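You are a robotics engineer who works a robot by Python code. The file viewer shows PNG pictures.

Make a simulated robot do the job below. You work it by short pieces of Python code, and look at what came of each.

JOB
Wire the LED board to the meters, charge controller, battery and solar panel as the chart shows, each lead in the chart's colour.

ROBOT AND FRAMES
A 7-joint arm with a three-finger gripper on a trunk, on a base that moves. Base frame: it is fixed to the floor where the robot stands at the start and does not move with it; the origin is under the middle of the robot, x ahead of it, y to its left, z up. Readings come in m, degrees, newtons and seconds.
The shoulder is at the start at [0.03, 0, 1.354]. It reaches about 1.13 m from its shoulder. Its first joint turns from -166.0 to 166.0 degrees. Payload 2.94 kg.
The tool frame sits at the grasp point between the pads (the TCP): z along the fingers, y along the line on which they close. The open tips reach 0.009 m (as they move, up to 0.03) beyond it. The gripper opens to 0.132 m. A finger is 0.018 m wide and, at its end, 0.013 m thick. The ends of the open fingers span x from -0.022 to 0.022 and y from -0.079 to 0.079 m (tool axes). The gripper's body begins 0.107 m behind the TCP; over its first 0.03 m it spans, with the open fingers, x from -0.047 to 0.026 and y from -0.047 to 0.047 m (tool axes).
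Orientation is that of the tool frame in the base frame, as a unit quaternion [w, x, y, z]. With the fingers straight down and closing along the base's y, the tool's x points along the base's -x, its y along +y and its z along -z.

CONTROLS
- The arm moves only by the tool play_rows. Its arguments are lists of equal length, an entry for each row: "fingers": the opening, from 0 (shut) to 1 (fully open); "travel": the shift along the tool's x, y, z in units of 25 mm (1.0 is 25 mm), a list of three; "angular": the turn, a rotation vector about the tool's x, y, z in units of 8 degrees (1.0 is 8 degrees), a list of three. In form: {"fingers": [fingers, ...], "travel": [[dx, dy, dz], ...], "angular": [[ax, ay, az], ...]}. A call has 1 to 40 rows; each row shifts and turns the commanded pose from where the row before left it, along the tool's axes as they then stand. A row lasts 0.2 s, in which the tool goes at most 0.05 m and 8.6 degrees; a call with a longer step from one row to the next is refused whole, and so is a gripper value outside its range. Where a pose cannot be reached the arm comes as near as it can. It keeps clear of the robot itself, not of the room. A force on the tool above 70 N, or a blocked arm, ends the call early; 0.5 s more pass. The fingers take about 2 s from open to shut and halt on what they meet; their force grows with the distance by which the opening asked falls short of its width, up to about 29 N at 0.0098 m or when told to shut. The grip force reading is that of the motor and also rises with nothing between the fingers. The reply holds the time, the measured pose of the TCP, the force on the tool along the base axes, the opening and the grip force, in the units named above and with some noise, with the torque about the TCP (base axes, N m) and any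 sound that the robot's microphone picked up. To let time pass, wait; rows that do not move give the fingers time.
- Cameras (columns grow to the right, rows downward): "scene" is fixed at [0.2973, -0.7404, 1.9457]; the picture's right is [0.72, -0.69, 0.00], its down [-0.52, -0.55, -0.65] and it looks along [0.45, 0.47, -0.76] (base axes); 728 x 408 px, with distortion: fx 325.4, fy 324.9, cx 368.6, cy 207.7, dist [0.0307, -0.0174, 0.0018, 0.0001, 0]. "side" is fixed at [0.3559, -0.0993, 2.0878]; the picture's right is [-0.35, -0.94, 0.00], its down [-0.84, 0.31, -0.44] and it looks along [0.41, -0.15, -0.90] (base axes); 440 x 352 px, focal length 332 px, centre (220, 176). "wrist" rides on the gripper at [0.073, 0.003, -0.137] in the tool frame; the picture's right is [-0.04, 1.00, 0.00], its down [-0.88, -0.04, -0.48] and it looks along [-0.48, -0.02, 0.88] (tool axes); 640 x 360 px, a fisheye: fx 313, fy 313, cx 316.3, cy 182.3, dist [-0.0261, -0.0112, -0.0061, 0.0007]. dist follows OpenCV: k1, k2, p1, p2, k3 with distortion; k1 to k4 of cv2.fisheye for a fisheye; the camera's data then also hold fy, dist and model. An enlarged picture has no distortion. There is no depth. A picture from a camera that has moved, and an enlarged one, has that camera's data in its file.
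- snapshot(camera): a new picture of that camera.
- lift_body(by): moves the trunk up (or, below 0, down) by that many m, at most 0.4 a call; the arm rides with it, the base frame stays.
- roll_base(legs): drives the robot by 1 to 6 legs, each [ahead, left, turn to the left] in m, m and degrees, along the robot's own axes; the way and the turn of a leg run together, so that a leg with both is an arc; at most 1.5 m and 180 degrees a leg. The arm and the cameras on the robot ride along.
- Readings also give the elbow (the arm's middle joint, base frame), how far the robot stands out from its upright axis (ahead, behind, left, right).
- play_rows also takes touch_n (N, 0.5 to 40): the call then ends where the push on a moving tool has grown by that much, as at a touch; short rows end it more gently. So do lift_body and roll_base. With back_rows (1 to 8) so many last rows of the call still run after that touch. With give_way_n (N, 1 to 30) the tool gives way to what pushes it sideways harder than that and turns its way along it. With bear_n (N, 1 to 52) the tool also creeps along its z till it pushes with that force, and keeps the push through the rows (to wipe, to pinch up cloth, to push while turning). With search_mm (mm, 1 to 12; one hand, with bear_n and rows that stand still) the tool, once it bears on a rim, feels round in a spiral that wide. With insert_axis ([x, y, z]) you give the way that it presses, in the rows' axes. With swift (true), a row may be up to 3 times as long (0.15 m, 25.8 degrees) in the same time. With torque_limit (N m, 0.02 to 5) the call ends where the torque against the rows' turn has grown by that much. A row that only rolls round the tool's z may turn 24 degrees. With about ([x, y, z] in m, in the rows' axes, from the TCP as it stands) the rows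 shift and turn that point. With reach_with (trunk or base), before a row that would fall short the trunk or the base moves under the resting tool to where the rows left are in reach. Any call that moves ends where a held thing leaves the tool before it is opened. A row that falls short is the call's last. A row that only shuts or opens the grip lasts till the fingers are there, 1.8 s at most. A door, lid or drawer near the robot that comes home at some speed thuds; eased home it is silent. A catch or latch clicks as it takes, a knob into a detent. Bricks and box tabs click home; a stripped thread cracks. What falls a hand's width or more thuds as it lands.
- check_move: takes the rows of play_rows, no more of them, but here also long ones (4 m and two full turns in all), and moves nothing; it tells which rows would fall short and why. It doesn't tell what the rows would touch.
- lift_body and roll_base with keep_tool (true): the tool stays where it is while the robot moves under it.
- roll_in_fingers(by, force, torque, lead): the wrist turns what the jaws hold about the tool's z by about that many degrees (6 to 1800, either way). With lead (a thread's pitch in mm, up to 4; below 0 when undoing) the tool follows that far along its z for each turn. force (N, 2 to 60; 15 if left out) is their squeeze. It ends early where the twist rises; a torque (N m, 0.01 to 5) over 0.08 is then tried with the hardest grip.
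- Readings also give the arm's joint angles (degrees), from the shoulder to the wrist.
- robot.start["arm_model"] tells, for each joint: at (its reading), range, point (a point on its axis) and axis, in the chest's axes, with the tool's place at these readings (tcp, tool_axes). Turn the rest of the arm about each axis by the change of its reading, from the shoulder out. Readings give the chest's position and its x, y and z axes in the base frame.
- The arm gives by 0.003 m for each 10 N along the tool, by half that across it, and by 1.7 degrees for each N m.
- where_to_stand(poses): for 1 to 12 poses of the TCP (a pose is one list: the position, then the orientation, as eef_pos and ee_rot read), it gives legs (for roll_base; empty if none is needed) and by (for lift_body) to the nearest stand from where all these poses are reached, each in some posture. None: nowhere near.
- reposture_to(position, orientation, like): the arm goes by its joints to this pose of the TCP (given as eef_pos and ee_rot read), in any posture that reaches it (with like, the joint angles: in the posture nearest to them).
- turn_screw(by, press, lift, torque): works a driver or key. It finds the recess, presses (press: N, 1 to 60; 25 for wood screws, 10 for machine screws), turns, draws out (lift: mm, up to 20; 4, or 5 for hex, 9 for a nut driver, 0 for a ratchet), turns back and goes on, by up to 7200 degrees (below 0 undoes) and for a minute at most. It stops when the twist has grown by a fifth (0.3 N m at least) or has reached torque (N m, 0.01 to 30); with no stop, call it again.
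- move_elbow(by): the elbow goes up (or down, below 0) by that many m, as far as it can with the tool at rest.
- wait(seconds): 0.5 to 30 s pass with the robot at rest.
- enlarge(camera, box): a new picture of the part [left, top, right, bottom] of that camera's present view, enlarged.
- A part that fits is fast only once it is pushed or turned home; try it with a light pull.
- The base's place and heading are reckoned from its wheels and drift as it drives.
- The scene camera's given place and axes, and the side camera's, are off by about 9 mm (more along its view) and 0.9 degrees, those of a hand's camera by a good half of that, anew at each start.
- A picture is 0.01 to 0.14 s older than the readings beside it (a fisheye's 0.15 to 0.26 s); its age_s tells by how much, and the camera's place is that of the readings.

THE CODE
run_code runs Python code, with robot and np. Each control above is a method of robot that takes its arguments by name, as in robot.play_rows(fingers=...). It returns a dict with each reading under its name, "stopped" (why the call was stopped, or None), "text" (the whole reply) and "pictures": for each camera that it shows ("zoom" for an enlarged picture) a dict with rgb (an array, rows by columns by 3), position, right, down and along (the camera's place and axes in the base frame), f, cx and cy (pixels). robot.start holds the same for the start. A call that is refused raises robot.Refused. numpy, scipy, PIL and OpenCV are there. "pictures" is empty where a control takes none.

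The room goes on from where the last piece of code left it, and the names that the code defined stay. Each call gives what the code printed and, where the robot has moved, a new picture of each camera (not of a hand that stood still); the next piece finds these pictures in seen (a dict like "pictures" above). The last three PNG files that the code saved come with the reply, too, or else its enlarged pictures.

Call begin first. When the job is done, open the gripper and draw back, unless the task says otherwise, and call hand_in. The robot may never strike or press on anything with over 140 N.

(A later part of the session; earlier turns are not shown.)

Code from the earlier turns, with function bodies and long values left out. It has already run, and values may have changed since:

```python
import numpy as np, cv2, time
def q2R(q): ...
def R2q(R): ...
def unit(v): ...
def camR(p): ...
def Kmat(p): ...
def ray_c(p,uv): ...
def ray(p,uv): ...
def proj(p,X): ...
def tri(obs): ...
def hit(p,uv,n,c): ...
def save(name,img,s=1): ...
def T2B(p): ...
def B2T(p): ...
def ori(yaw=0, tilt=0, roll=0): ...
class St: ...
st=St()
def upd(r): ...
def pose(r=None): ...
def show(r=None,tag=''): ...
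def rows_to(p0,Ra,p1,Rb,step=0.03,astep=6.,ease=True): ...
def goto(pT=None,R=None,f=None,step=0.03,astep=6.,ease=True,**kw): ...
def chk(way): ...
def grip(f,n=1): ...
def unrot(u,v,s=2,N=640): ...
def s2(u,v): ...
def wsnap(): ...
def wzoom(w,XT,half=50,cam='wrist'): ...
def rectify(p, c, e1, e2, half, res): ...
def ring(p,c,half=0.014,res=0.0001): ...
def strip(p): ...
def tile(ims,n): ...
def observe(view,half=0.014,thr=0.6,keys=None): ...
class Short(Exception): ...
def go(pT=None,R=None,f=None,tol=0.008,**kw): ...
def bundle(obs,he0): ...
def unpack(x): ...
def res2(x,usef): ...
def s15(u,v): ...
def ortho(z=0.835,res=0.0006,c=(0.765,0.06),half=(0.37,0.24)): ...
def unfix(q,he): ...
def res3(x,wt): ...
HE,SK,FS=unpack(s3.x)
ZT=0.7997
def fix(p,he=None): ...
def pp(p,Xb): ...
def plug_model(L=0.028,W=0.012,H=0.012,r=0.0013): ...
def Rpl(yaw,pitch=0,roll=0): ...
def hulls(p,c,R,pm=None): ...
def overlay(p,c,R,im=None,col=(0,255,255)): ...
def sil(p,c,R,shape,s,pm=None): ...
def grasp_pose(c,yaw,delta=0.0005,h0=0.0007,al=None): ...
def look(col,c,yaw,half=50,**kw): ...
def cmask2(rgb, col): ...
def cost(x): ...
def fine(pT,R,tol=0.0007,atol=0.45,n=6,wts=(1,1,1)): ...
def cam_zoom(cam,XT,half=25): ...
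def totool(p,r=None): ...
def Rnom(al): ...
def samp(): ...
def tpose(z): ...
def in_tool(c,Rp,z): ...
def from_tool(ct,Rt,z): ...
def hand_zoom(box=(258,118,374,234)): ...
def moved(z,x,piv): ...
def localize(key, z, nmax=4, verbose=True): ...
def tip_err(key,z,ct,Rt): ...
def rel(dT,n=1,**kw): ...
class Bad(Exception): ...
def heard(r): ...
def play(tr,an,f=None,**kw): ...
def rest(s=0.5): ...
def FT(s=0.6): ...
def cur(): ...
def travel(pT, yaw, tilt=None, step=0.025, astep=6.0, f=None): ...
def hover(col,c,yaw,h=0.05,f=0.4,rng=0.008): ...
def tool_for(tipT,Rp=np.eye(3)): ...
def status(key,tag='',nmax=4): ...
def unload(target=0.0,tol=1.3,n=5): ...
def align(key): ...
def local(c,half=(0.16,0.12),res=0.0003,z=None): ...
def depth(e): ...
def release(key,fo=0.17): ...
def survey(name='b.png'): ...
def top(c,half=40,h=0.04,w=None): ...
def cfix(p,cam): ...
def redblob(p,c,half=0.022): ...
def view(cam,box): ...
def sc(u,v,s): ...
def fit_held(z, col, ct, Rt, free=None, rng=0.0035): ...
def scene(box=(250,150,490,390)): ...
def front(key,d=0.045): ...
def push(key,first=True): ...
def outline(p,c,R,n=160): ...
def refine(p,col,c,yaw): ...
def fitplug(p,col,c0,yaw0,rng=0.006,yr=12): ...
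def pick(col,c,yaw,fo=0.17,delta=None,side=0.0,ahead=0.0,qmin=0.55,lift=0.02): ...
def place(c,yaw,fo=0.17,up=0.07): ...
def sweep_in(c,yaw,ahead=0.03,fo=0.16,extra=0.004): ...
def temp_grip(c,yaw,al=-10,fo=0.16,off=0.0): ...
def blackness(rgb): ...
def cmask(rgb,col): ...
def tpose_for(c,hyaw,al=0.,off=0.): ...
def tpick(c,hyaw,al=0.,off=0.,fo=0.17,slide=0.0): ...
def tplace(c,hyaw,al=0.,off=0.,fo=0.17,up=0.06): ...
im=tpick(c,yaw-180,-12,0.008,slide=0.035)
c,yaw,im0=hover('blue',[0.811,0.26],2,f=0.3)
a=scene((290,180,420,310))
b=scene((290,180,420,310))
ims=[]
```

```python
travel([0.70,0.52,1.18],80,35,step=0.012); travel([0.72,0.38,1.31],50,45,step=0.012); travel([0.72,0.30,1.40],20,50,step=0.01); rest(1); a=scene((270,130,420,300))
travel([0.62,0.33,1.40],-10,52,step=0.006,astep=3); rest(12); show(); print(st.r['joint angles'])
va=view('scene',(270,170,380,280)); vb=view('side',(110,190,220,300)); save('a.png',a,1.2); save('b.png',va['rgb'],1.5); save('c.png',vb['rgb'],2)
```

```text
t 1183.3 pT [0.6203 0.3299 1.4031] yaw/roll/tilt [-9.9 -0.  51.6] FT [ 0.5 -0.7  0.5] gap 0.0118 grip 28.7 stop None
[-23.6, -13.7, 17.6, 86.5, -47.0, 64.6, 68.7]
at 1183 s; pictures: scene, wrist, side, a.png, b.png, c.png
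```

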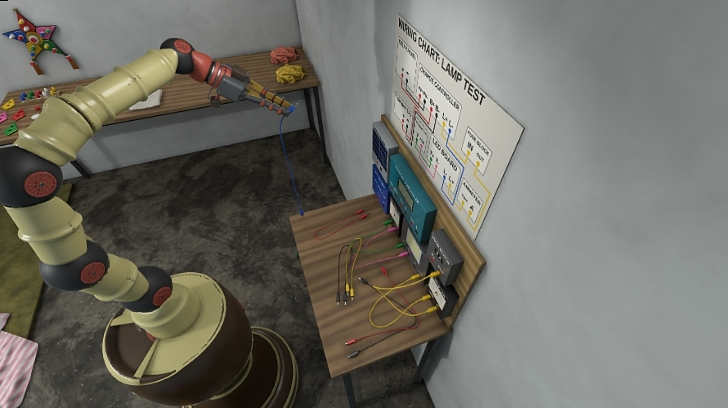

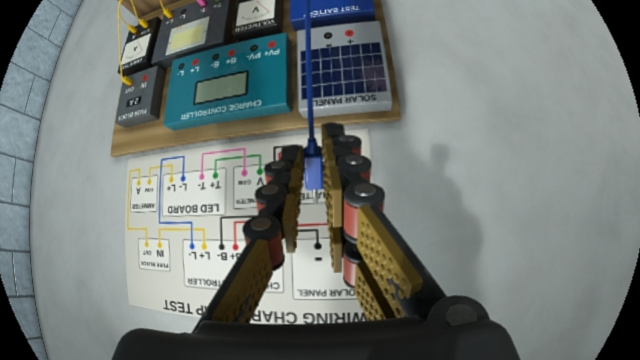

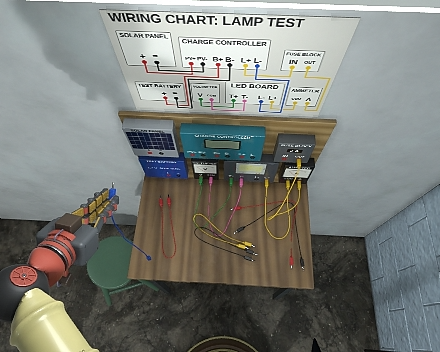

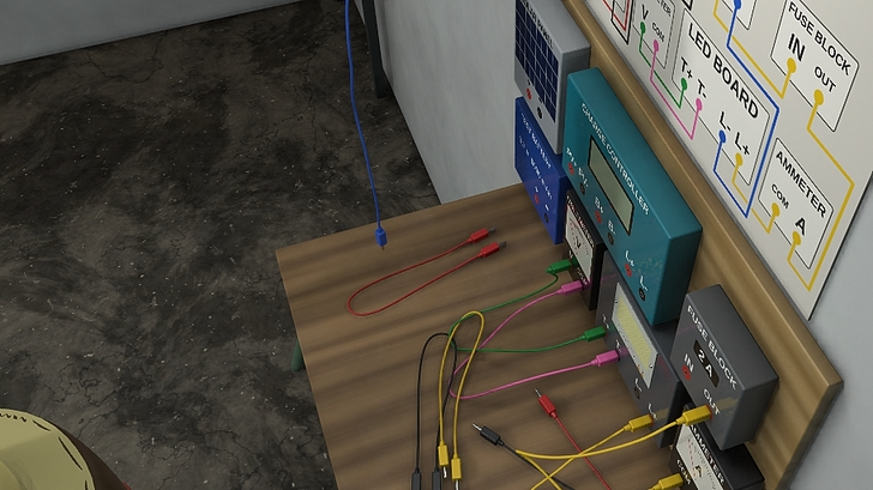

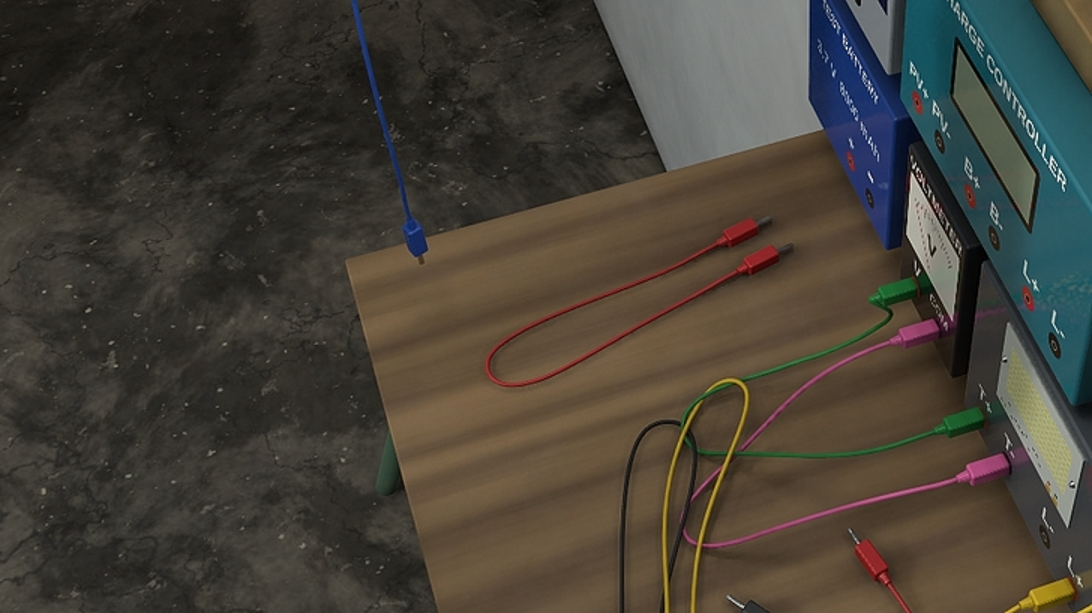

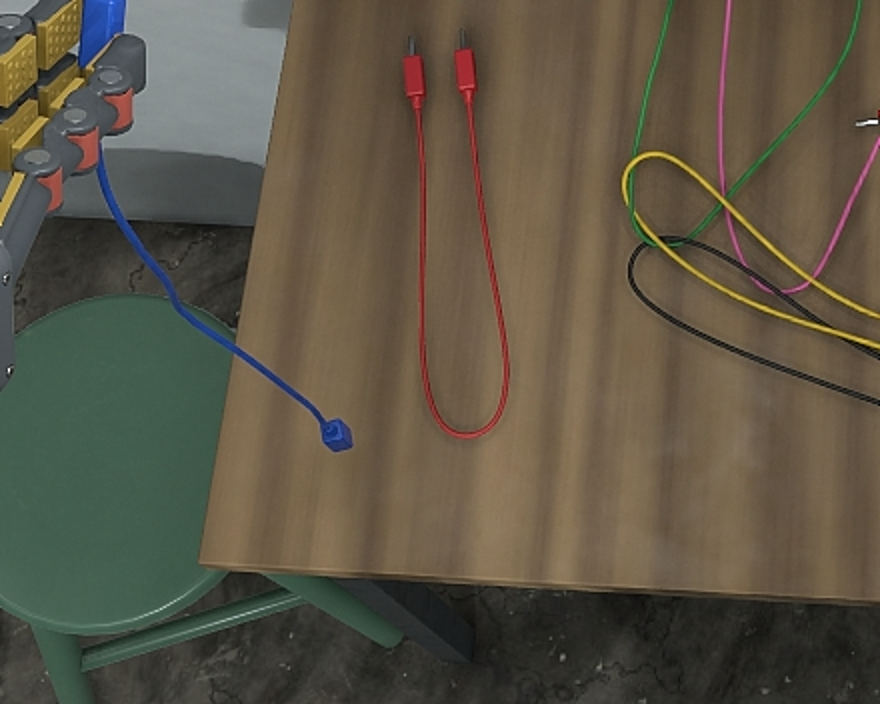

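```python
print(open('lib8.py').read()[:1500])
r=rest(); show()
print({k:np.round(v,4).tolist() for k,v in SK.items()})
sc=robot.snapshot(camera='scene')['pictures']['scene']['rgb']; save('a.png',sc,1.6)
save('b.png',scene(),1.3)
save('c.png',wsnap()['rgb'],1.6)
```

```text
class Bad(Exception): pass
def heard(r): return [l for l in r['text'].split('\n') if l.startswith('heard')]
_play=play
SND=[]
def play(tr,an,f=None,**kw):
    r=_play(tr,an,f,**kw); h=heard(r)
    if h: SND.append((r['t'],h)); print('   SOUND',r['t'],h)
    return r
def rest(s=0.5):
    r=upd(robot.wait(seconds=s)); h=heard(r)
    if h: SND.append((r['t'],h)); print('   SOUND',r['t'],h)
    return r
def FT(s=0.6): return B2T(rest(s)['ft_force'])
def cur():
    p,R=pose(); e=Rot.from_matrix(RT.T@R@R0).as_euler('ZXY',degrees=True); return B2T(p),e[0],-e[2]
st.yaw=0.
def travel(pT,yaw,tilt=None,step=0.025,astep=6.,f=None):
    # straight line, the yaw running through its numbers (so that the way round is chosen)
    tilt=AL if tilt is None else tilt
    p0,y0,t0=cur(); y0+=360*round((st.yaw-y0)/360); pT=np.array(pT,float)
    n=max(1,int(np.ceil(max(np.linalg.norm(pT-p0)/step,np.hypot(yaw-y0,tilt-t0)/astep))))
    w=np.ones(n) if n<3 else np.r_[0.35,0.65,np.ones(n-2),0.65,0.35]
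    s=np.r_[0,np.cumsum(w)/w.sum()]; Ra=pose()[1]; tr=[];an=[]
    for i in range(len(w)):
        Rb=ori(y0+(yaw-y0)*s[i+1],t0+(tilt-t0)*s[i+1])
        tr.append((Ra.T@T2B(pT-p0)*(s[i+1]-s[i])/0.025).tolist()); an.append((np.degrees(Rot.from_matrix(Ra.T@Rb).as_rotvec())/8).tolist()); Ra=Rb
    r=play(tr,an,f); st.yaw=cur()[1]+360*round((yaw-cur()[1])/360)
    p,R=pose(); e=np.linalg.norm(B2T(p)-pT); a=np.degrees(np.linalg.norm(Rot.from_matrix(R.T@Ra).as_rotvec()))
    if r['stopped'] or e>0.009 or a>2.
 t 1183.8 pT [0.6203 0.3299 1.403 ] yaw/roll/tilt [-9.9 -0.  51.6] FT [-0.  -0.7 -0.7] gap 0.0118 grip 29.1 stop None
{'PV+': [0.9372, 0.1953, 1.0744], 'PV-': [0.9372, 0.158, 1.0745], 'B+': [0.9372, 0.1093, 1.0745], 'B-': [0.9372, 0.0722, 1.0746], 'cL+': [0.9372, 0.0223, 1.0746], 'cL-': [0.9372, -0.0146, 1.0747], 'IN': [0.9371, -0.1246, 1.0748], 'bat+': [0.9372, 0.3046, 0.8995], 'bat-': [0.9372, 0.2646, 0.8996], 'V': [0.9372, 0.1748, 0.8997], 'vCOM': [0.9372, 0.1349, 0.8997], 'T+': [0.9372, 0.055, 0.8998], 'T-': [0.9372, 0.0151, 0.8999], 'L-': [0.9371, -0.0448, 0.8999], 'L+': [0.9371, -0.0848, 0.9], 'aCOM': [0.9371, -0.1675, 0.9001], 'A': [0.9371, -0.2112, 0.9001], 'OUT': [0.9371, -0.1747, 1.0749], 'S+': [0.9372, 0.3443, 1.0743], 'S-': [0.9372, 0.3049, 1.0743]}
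at 1184 s; pictures: scene, wrist, side, a.png, b.png, c.png
```

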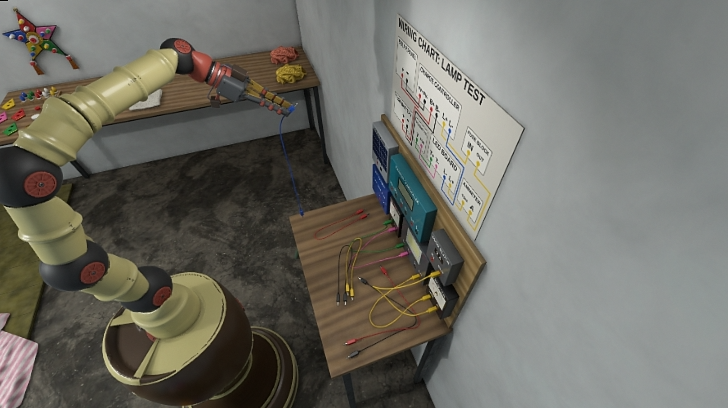

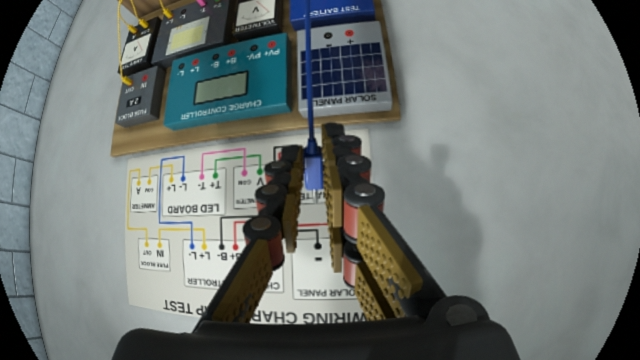

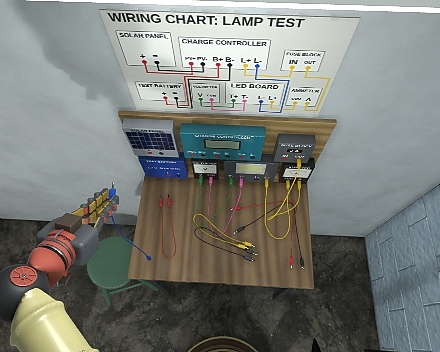

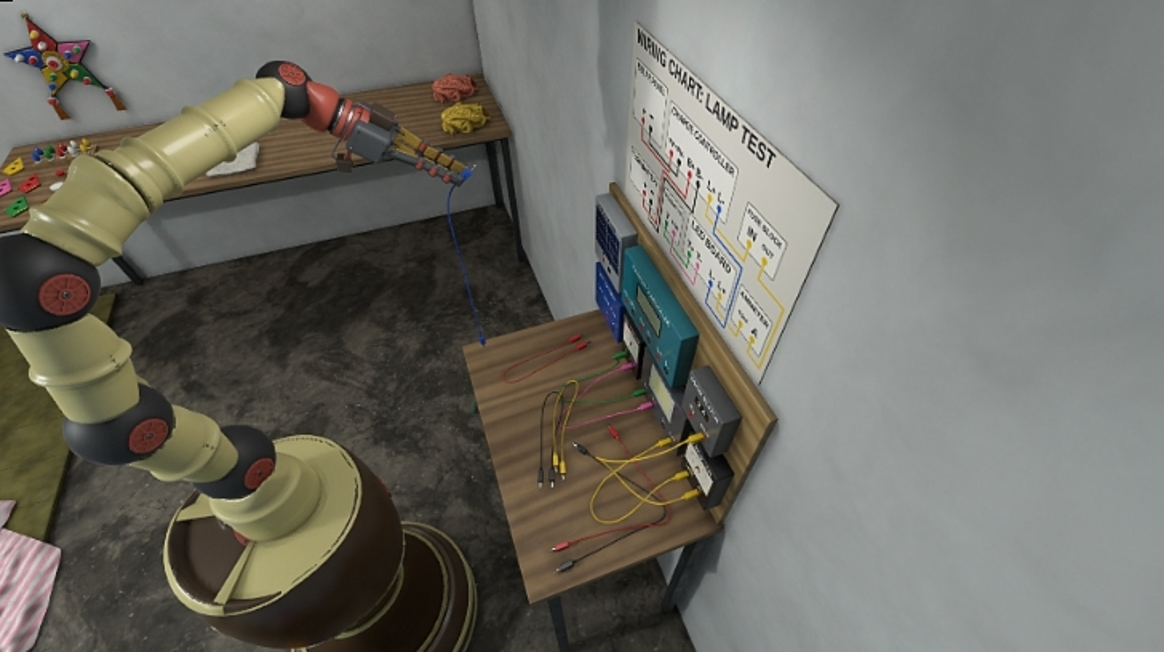

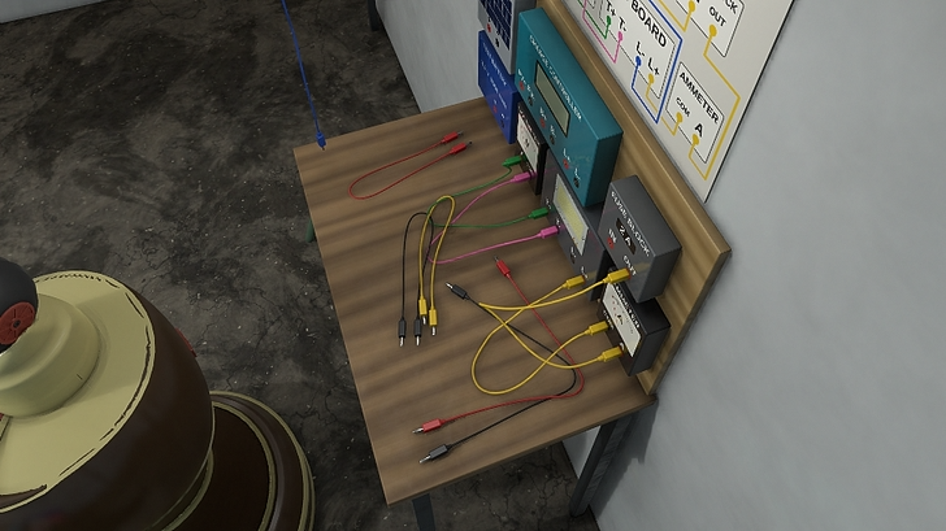

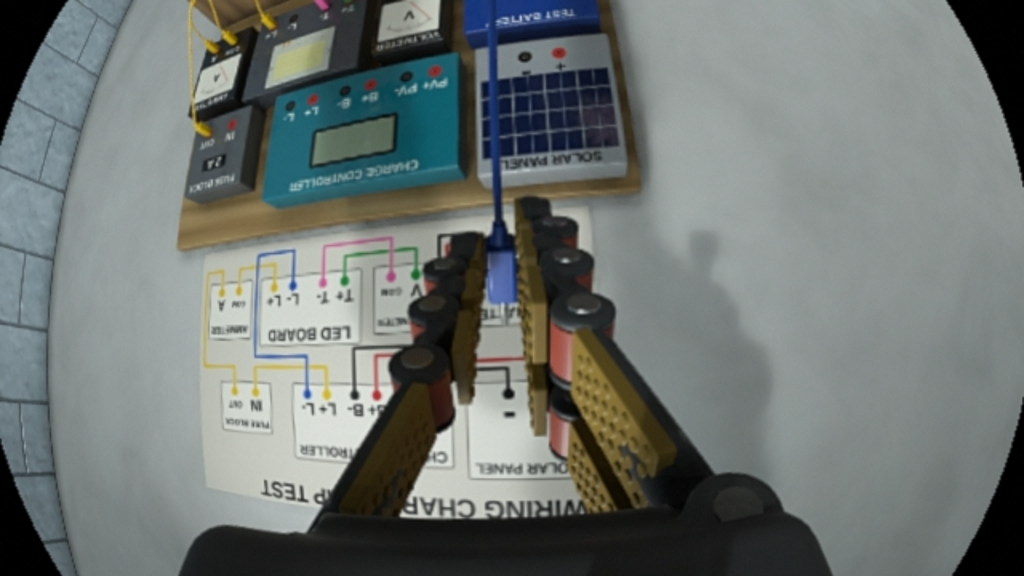

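```python
pin=np.array([0.595,0.22,ZT])
way=[([0.60,0.22,1.36],-10,52),([0.60,0.22,1.318],-10,52)]
for a,r_,t in ((8,0.513,48),(18,0.508,40),(30,0.50,30),(42,0.49,20)):
    way.append((pin+np.array([0.005,-r_*np.sin(np.radians(a)),r_*np.cos(np.radians(a))]),-10,t))
print(chk([(p,ori(y,t)) for p,y,t in way])['text'])
```

```text
every row is in reach
at 1184 s; pictures: scene, wrist, side
```

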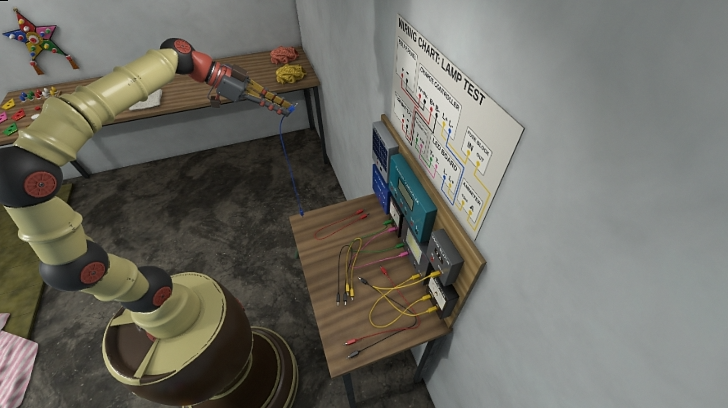

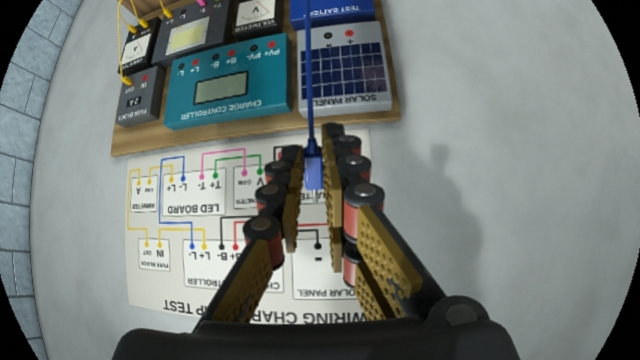

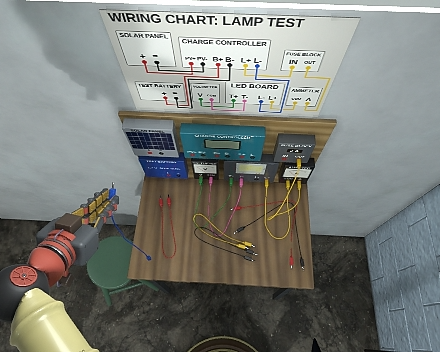

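```python
travel([0.605,0.22,1.345],-10,52,step=0.006); rest(3)
a=view('scene',(280,190,360,270)); b=view('side',(150,230,230,310))
save('a.png',tile([a['rgb'],b['rgb']],2)); print(a['rgb'].shape,b['rgb'].shape)
for p in (a,b): print(pp(p,T2B([[0.605,0.22,0.83]])))
```

```text
(409, 728, 3) (352, 440, 3)
[[316.23   284.8538]]
[[188.9673 151.613 ]]
at 1192 s; pictures: scene, wrist, side, a.png
```

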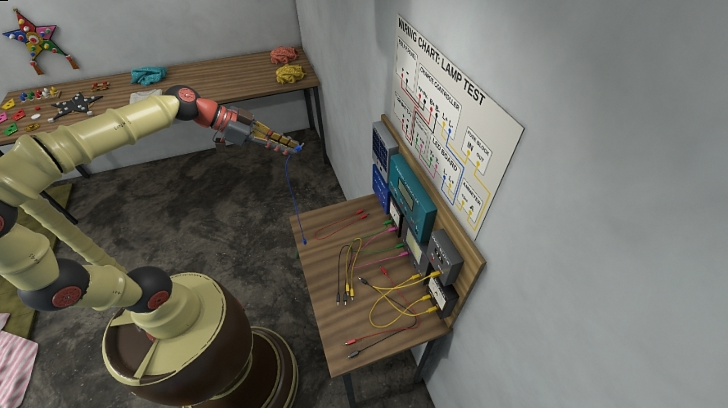

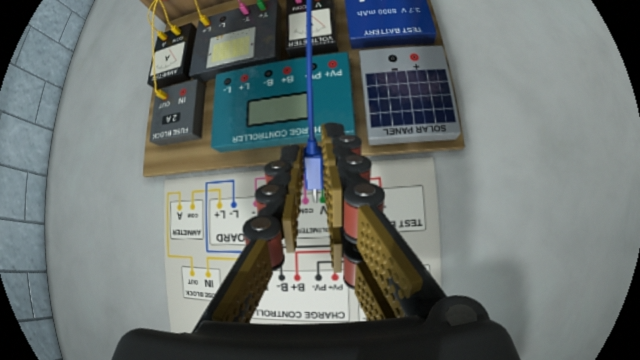

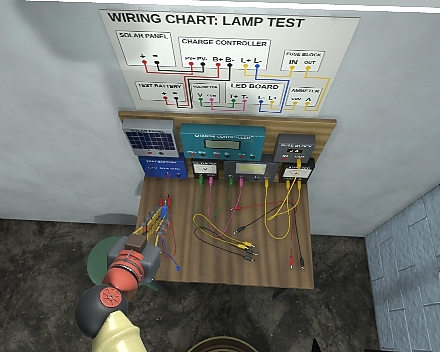

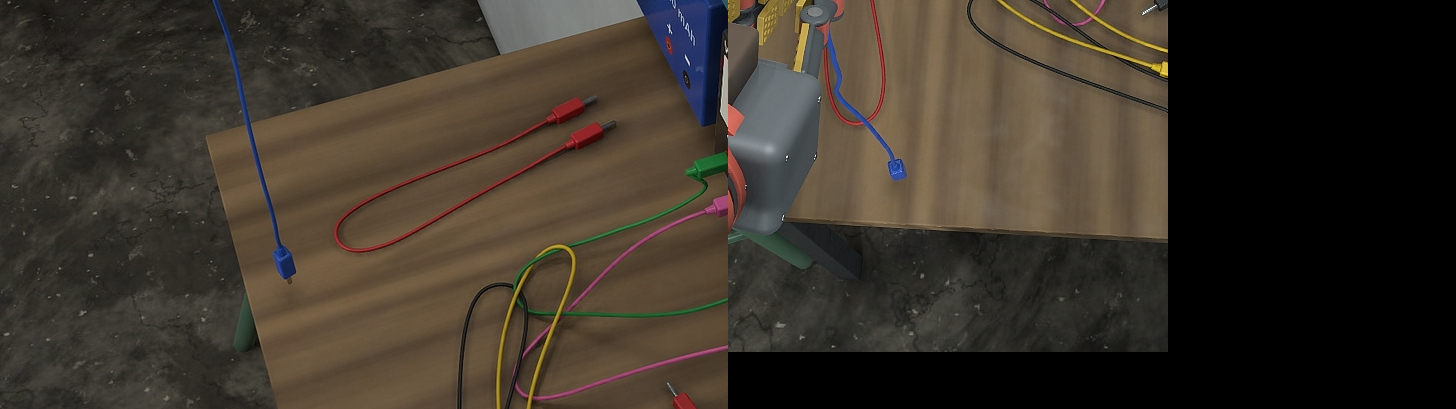

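```python
X,e=tri([(a,(285,263)),(b,(169,169))]); print(B2T(X),e)
pin=np.array([0.603,0.22,ZT])
travel([0.62,0.22,1.325],-10,52,step=0.004); rest(1)
for a_,r_,t in ((2,0.517,52),(8,0.513,48),(18,0.508,40),(30,0.50,30),(42,0.49,20)):
    travel(pin+np.array([0.015,-r_*np.sin(np.radians(a_)),r_*np.cos(np.radians(a_))]),-10,t,step=0.012)
show(); save('a.png',scene(),1.3)
```

```text
[0.5858 0.2321 0.8536] [0.00024061209764598195, 0.00024061209764586602]
 t 1208.2 pT [ 0.618  -0.1051  1.1643] yaw/roll/tilt [-10.1  -0.3  20.4] FT [ 0.4  0.2 -0.7] gap 0.0118 grip 28.5 stop None
at 1208 s; pictures: scene, wrist, side, a.png
```

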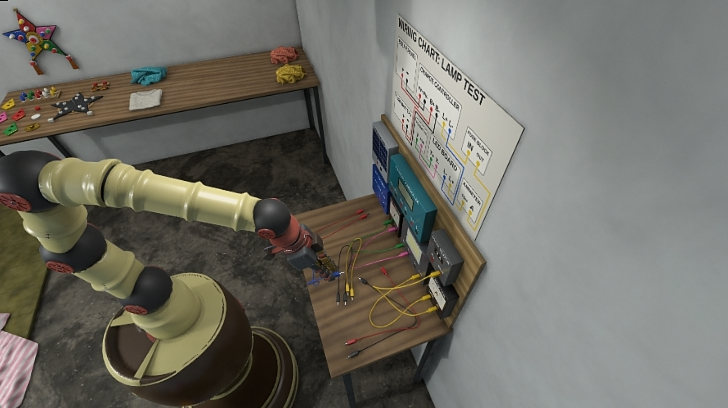

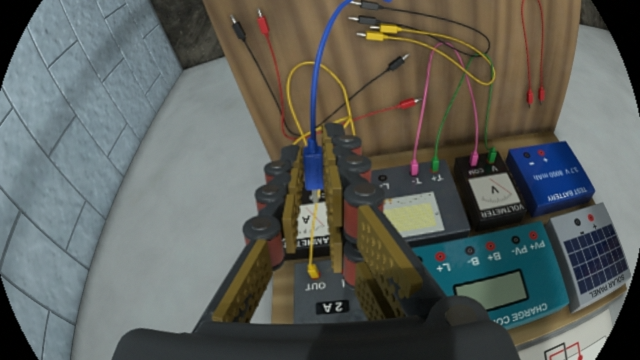

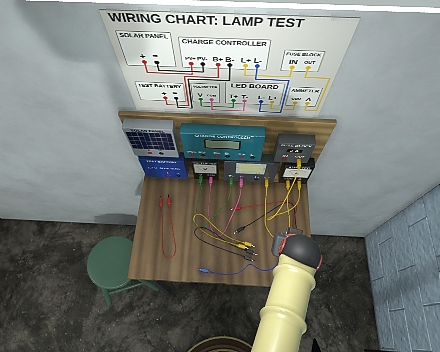

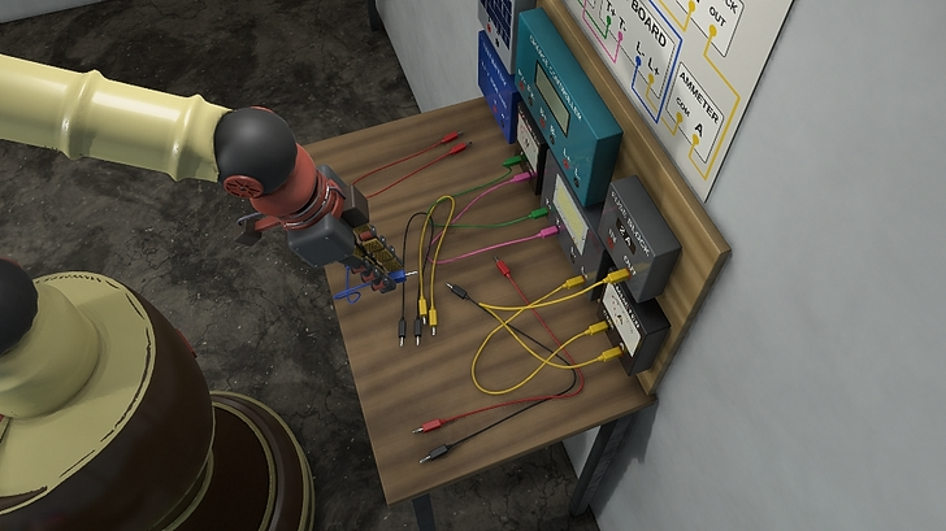

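```python
travel([0.76,-0.045,1.06],0,12,step=0.015)
travel(front('L-')+[0,0,0.0],0,step=0.012)
im=align('L-'); save('a.png',im); save('b.png',scene(),1.3)
```

```text
in hand [-0.2  0. ] 4.48
far tip [-16.4   1.9   1.4] ang [0.2 0.2 0.1] F [-0.1  0.7  0.8] Tq [-0.01 -0.02 -0.01] gap 0.0118
near tip [-2.4  0.  -1.9] ang [ 0.3 -0.1  0.1] F [ 0.   0.7 -0.4] Tq [0.03 0.01 0.02] gap 0.0118
near tip [-4.2 -0.7  0.7] ang [ 0.3 -0.   0.2] F [ 0.  -1.3  0.1] Tq [ 0.03 -0.02 -0.02] gap 0.0118
near tip [-3.9  0.5  0.2] ang [ 0.1 -0.   0.1] F [0.2 0.4 0.2] Tq [ 0.   -0.01  0.03] gap 0.0118
near tip [-4.6 -0.7  0.8] ang [ 0.2 -0.1  0.1] F [ 0.7 -0.1  0.1] Tq [0.01 0.   0.01] gap 0.0118
near tip [-4.6 -0.6  0.8] ang [ 0.2 -0.1  0.1] F [-0.3  0.5  0.3] Tq [-0.01 -0.03  0.  ] gap 0.0118
at 1223 s; pictures: scene, wrist, side, a.png, b.png
```

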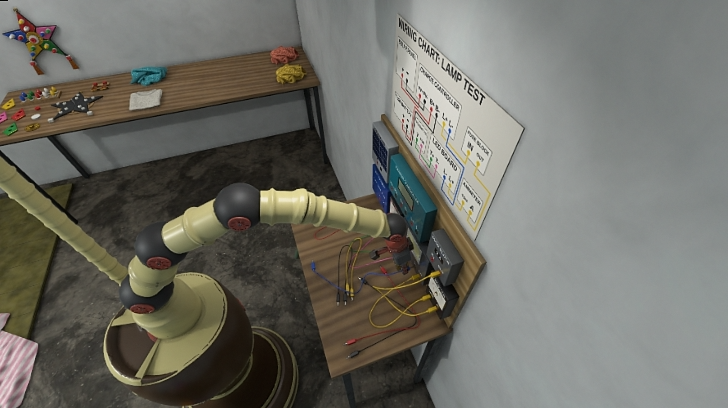

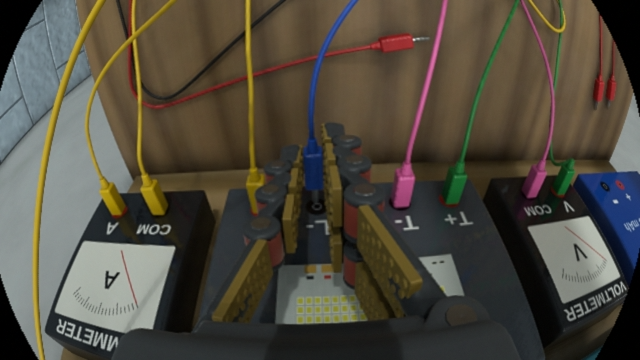

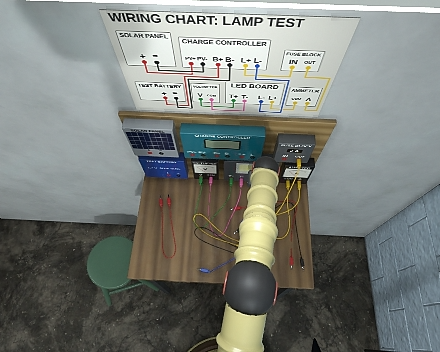

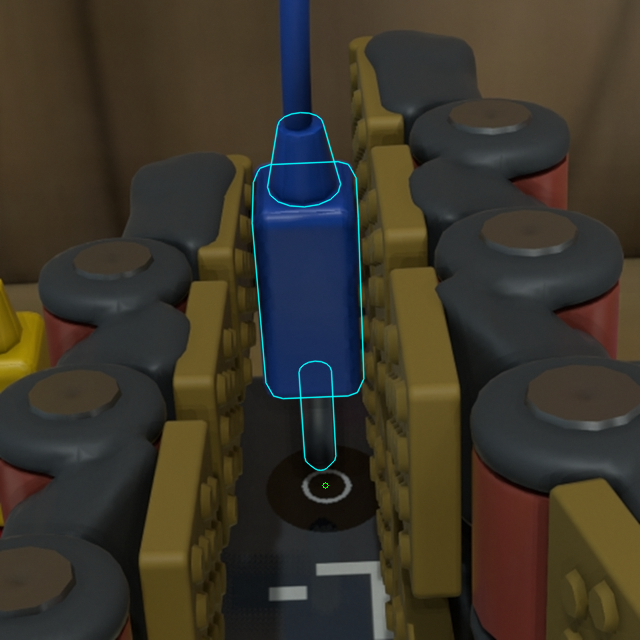

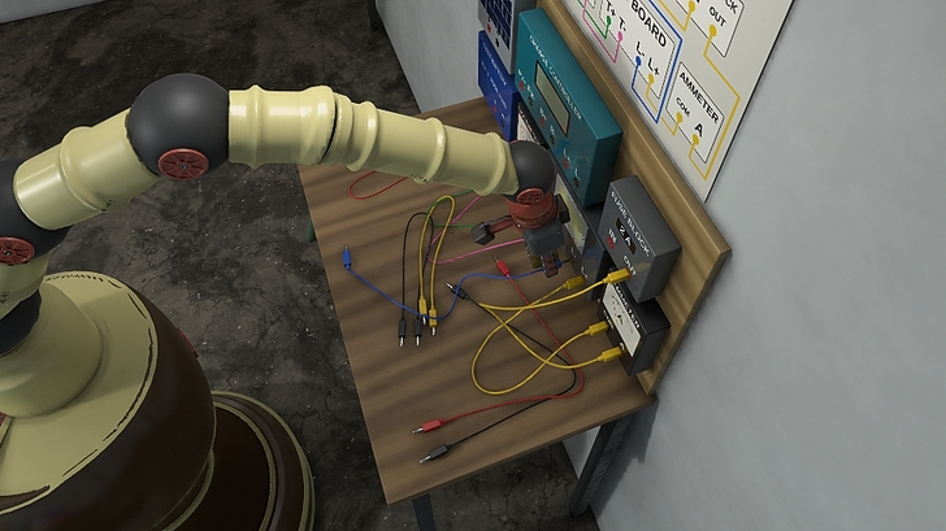

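```python
rel([0,0.0004,0]); e,F,im=status('L-','near')
im=push('L-'); im2=release('L-'); save('a.png',tile([im,im2],2))
```

```text
near tip [-4.6 -0.6  0.8] ang [ 0.2 -0.1  0.1] F [ 0.5  0.1 -0.2] Tq [0.02 0.02 0.02] gap 0.0118
enter tip [ 0.9 -0.6  0.7] ang [ 0.2 -0.2  0.1] F [-2.2 -0.7 -0.7] Tq [ 0.01  0.07 -0.01] gap 0.0118
enter tip [ 3.6 -0.6 -1.1] ang [ 0.3 -0.3  0.2] F [ 0.8  2.2 -2. ] Tq [0.04 0.08 0.07] gap 0.0118
enter tip [ 4.6 -1.  -0.8] ang [ 0.2 -0.4  0.1] F [-2.7 -0.3 -2.8] Tq [-0.01  0.18  0.  ] gap 0.0118
   SOUND 1234.3 ['heard: snap']
seat tip [17.   0.4 -0.1] ang [ 0.2 -0.7  0.2] F [-13.3   0.8   0.7] Tq [0.01 0.21 0.  ] gap 0.0118
depth 16.9
pull tip [17.3 -0.1 -0.5] ang [ 0.3 -0.   0.2] F [ 1.1  2.2 -0.3] Tq [ 0.05 -0.02  0.03] gap 0.0118
at 1245 s; pictures: scene, wrist, side, a.png
```

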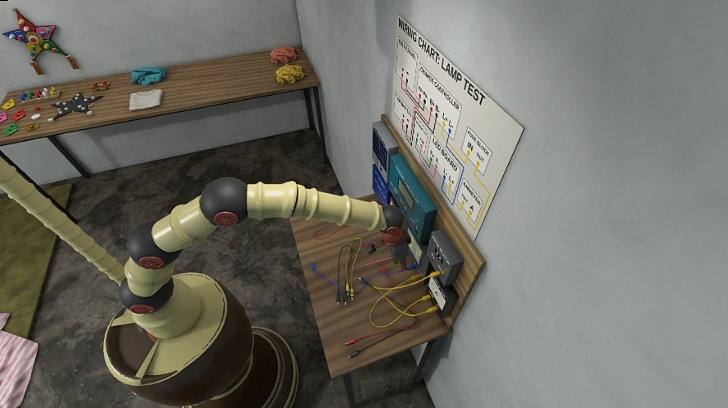

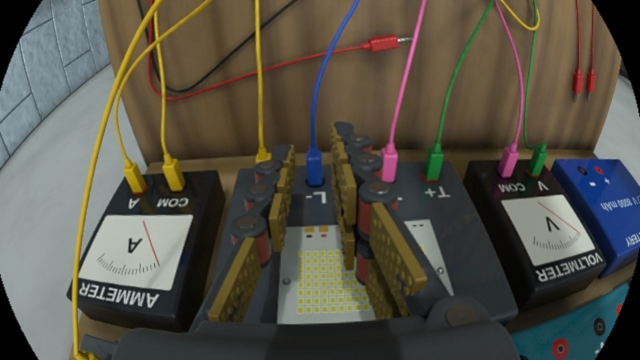

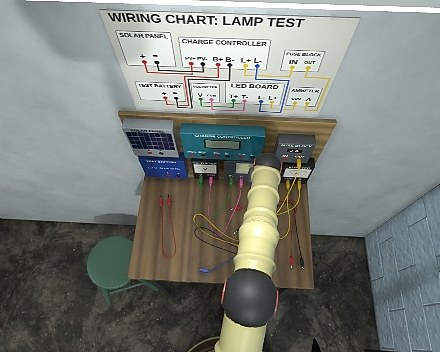

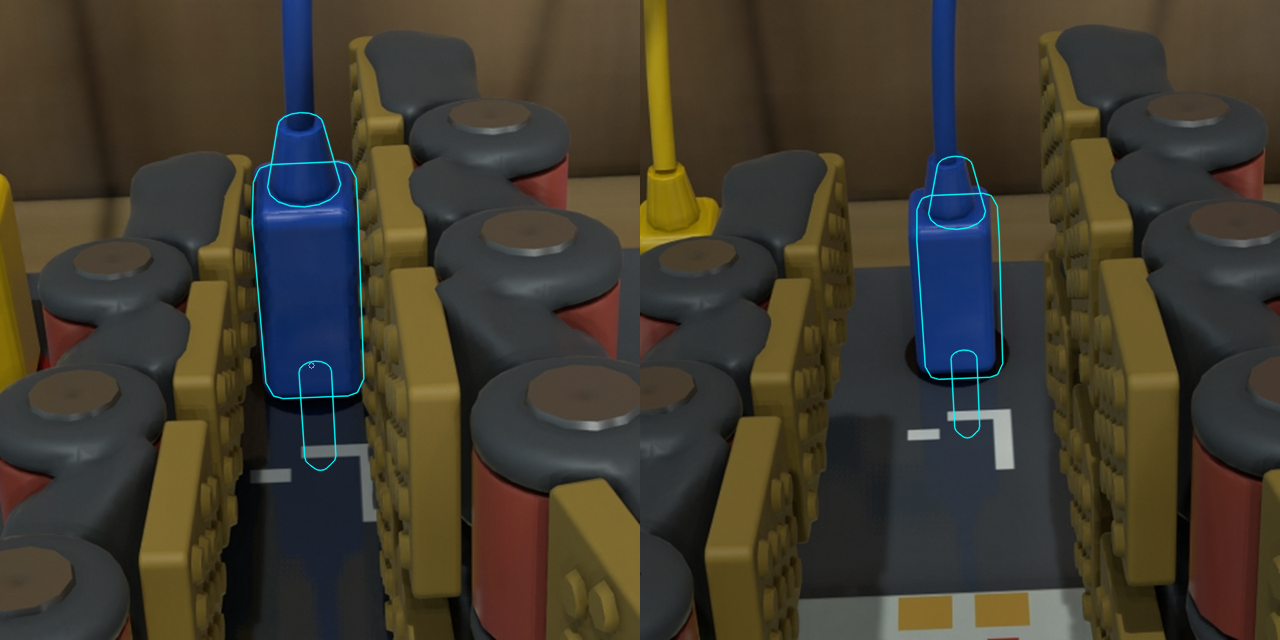

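```python
travel([0.80,-0.03,1.05],0,12)
survey(); save('a.png',local([0.62,0.10],0.10,0.0003))
```

```text
at 1254 s; pictures: scene, wrist, side, b.png, a.png
```

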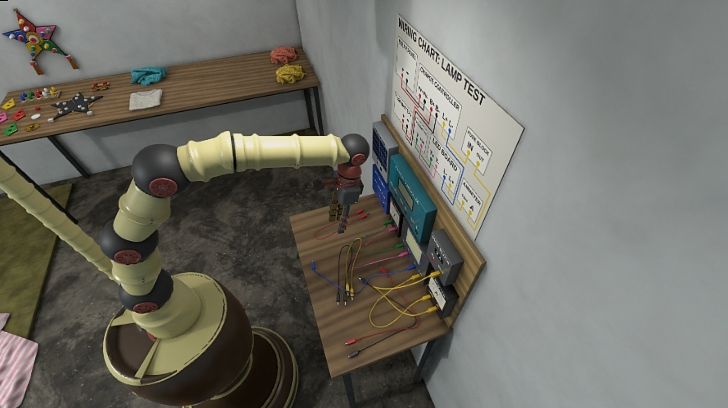

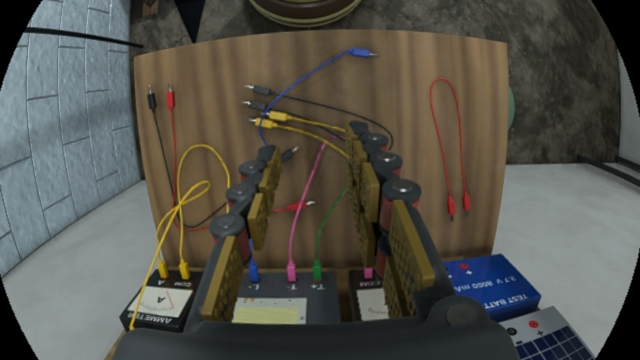

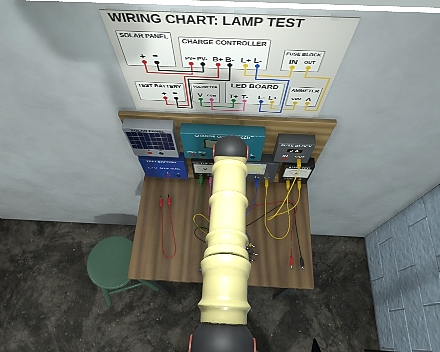

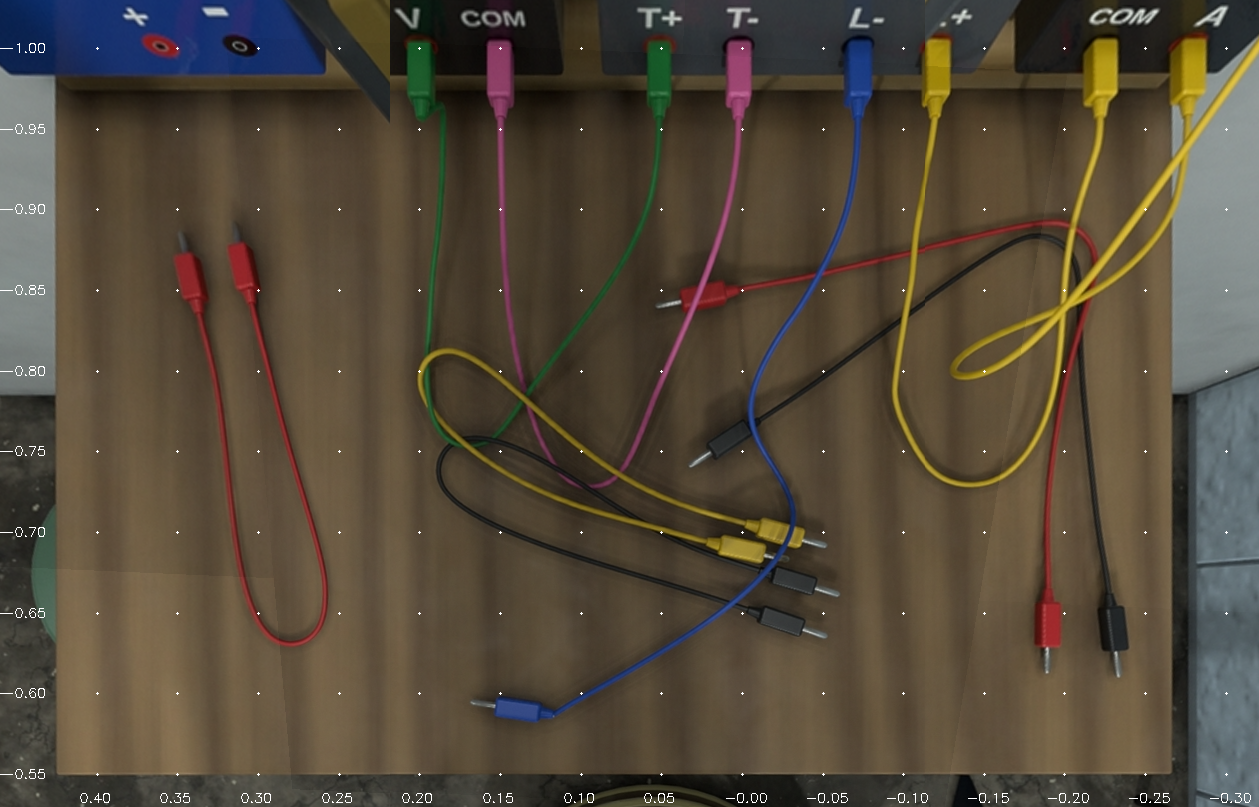

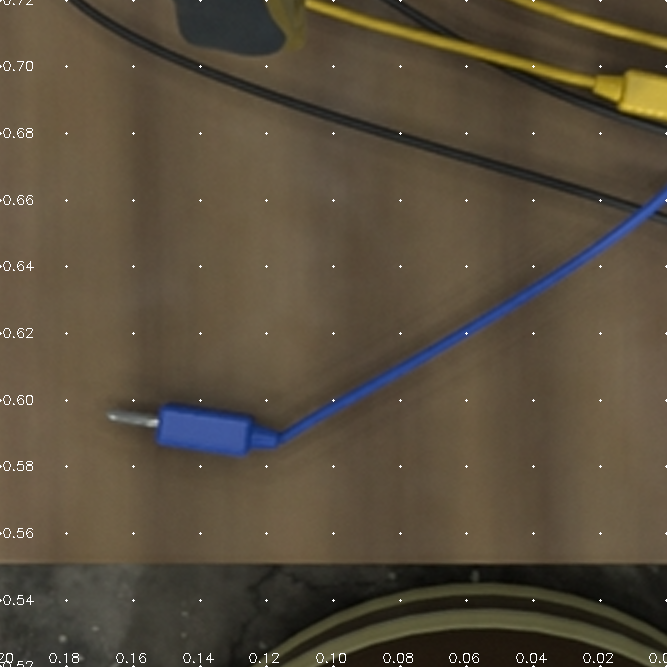

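```python
c,yaw,im0=hover('blue',[0.591,0.139],82,f=0.3)
im=pick('blue',c,yaw); save('a.png',tile([im0,im],2))
```

```text
plug blue [0.5909 0.1414 0.8057] 81.4 fill 0.958
at table: along -0.1 across 0.9 dz -0.5 eefz 0.8327 fit 0.94
gap 0.0121 grip 28.8 F [ 0.6 -0.3  0.2]
held [-0.0089 -0.0001  0.0303] [-0.1  0. ] 5.59 gap 0.0121
at 1270 s; pictures: scene, wrist, side, a.png
```

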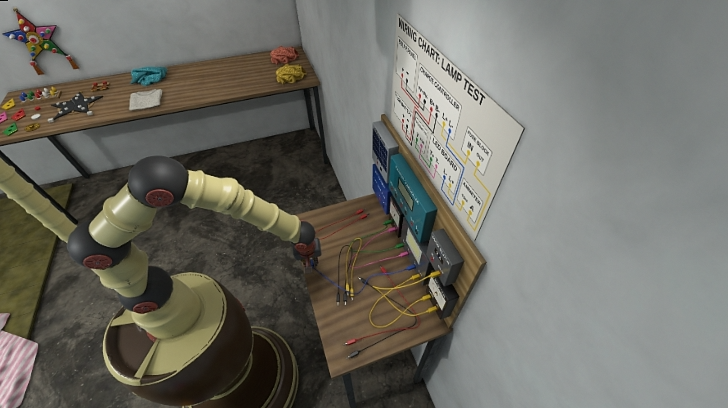

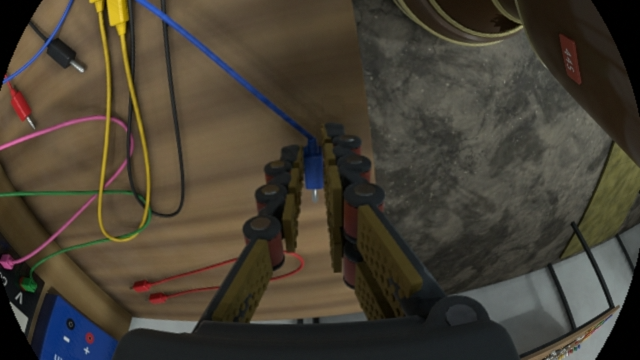

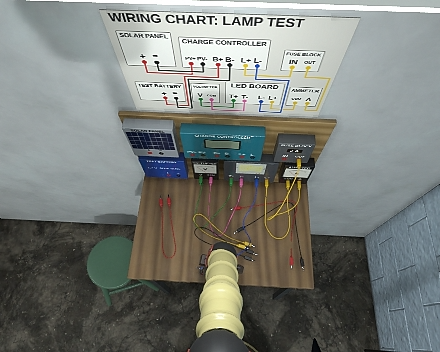

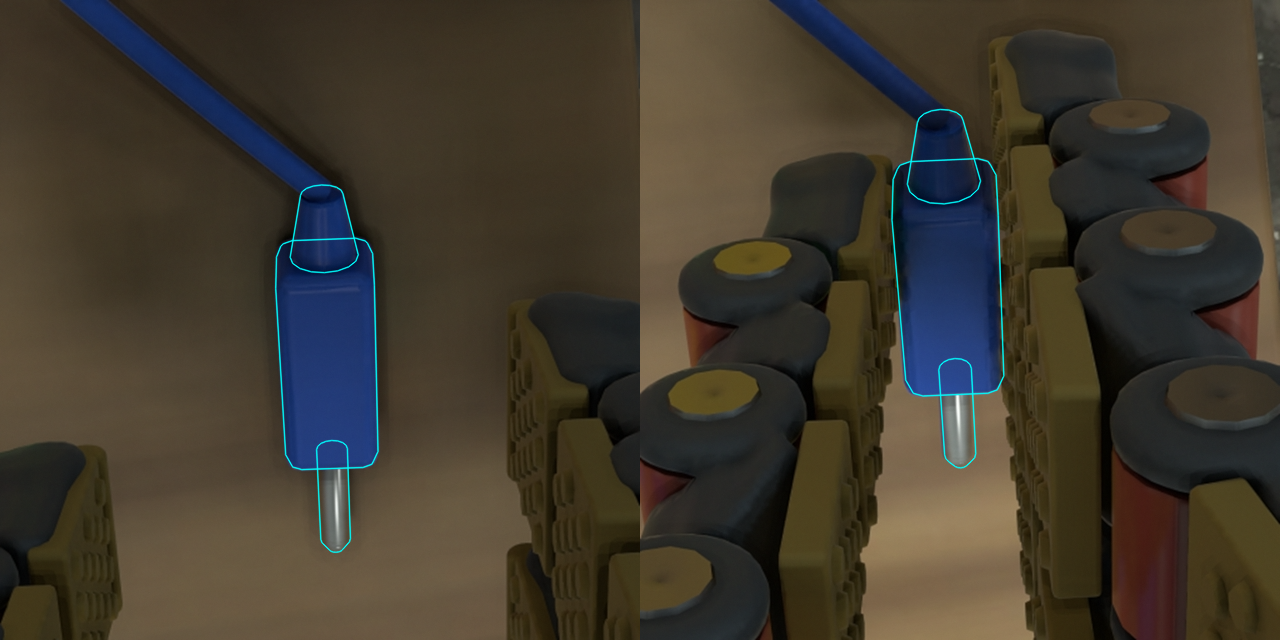

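```python
travel([0.61,0.08,0.98],70,step=0.015)
travel([0.70,0.0,1.10],0,step=0.015)
travel(front('cL-'),0,step=0.015)
im=align('cL-'); save('a.png',im); save('b.png',scene(),1.3)
```

```text
in hand [-0.  0.] 2.66
far tip [-18.4   1.8   1.2] ang [0.1 0.2 0.2] F [0.1 0.1 0. ] Tq [-0.01 -0.04  0.  ] gap 0.0121
near tip [-4.   0.5  1.3] ang [0.  0.2 0.1] F [ 0.1 -0.5 -0.3] Tq [-0.01 -0.04 -0.02] gap 0.0121
near tip [-3.3 -0.   0.7] ang [0.  0.3 0.2] F [-0.7  0.3 -0.2] Tq [-0.02 -0.01  0.02] gap 0.0121
at 1285 s; pictures: scene, wrist, side, a.png, b.png
```

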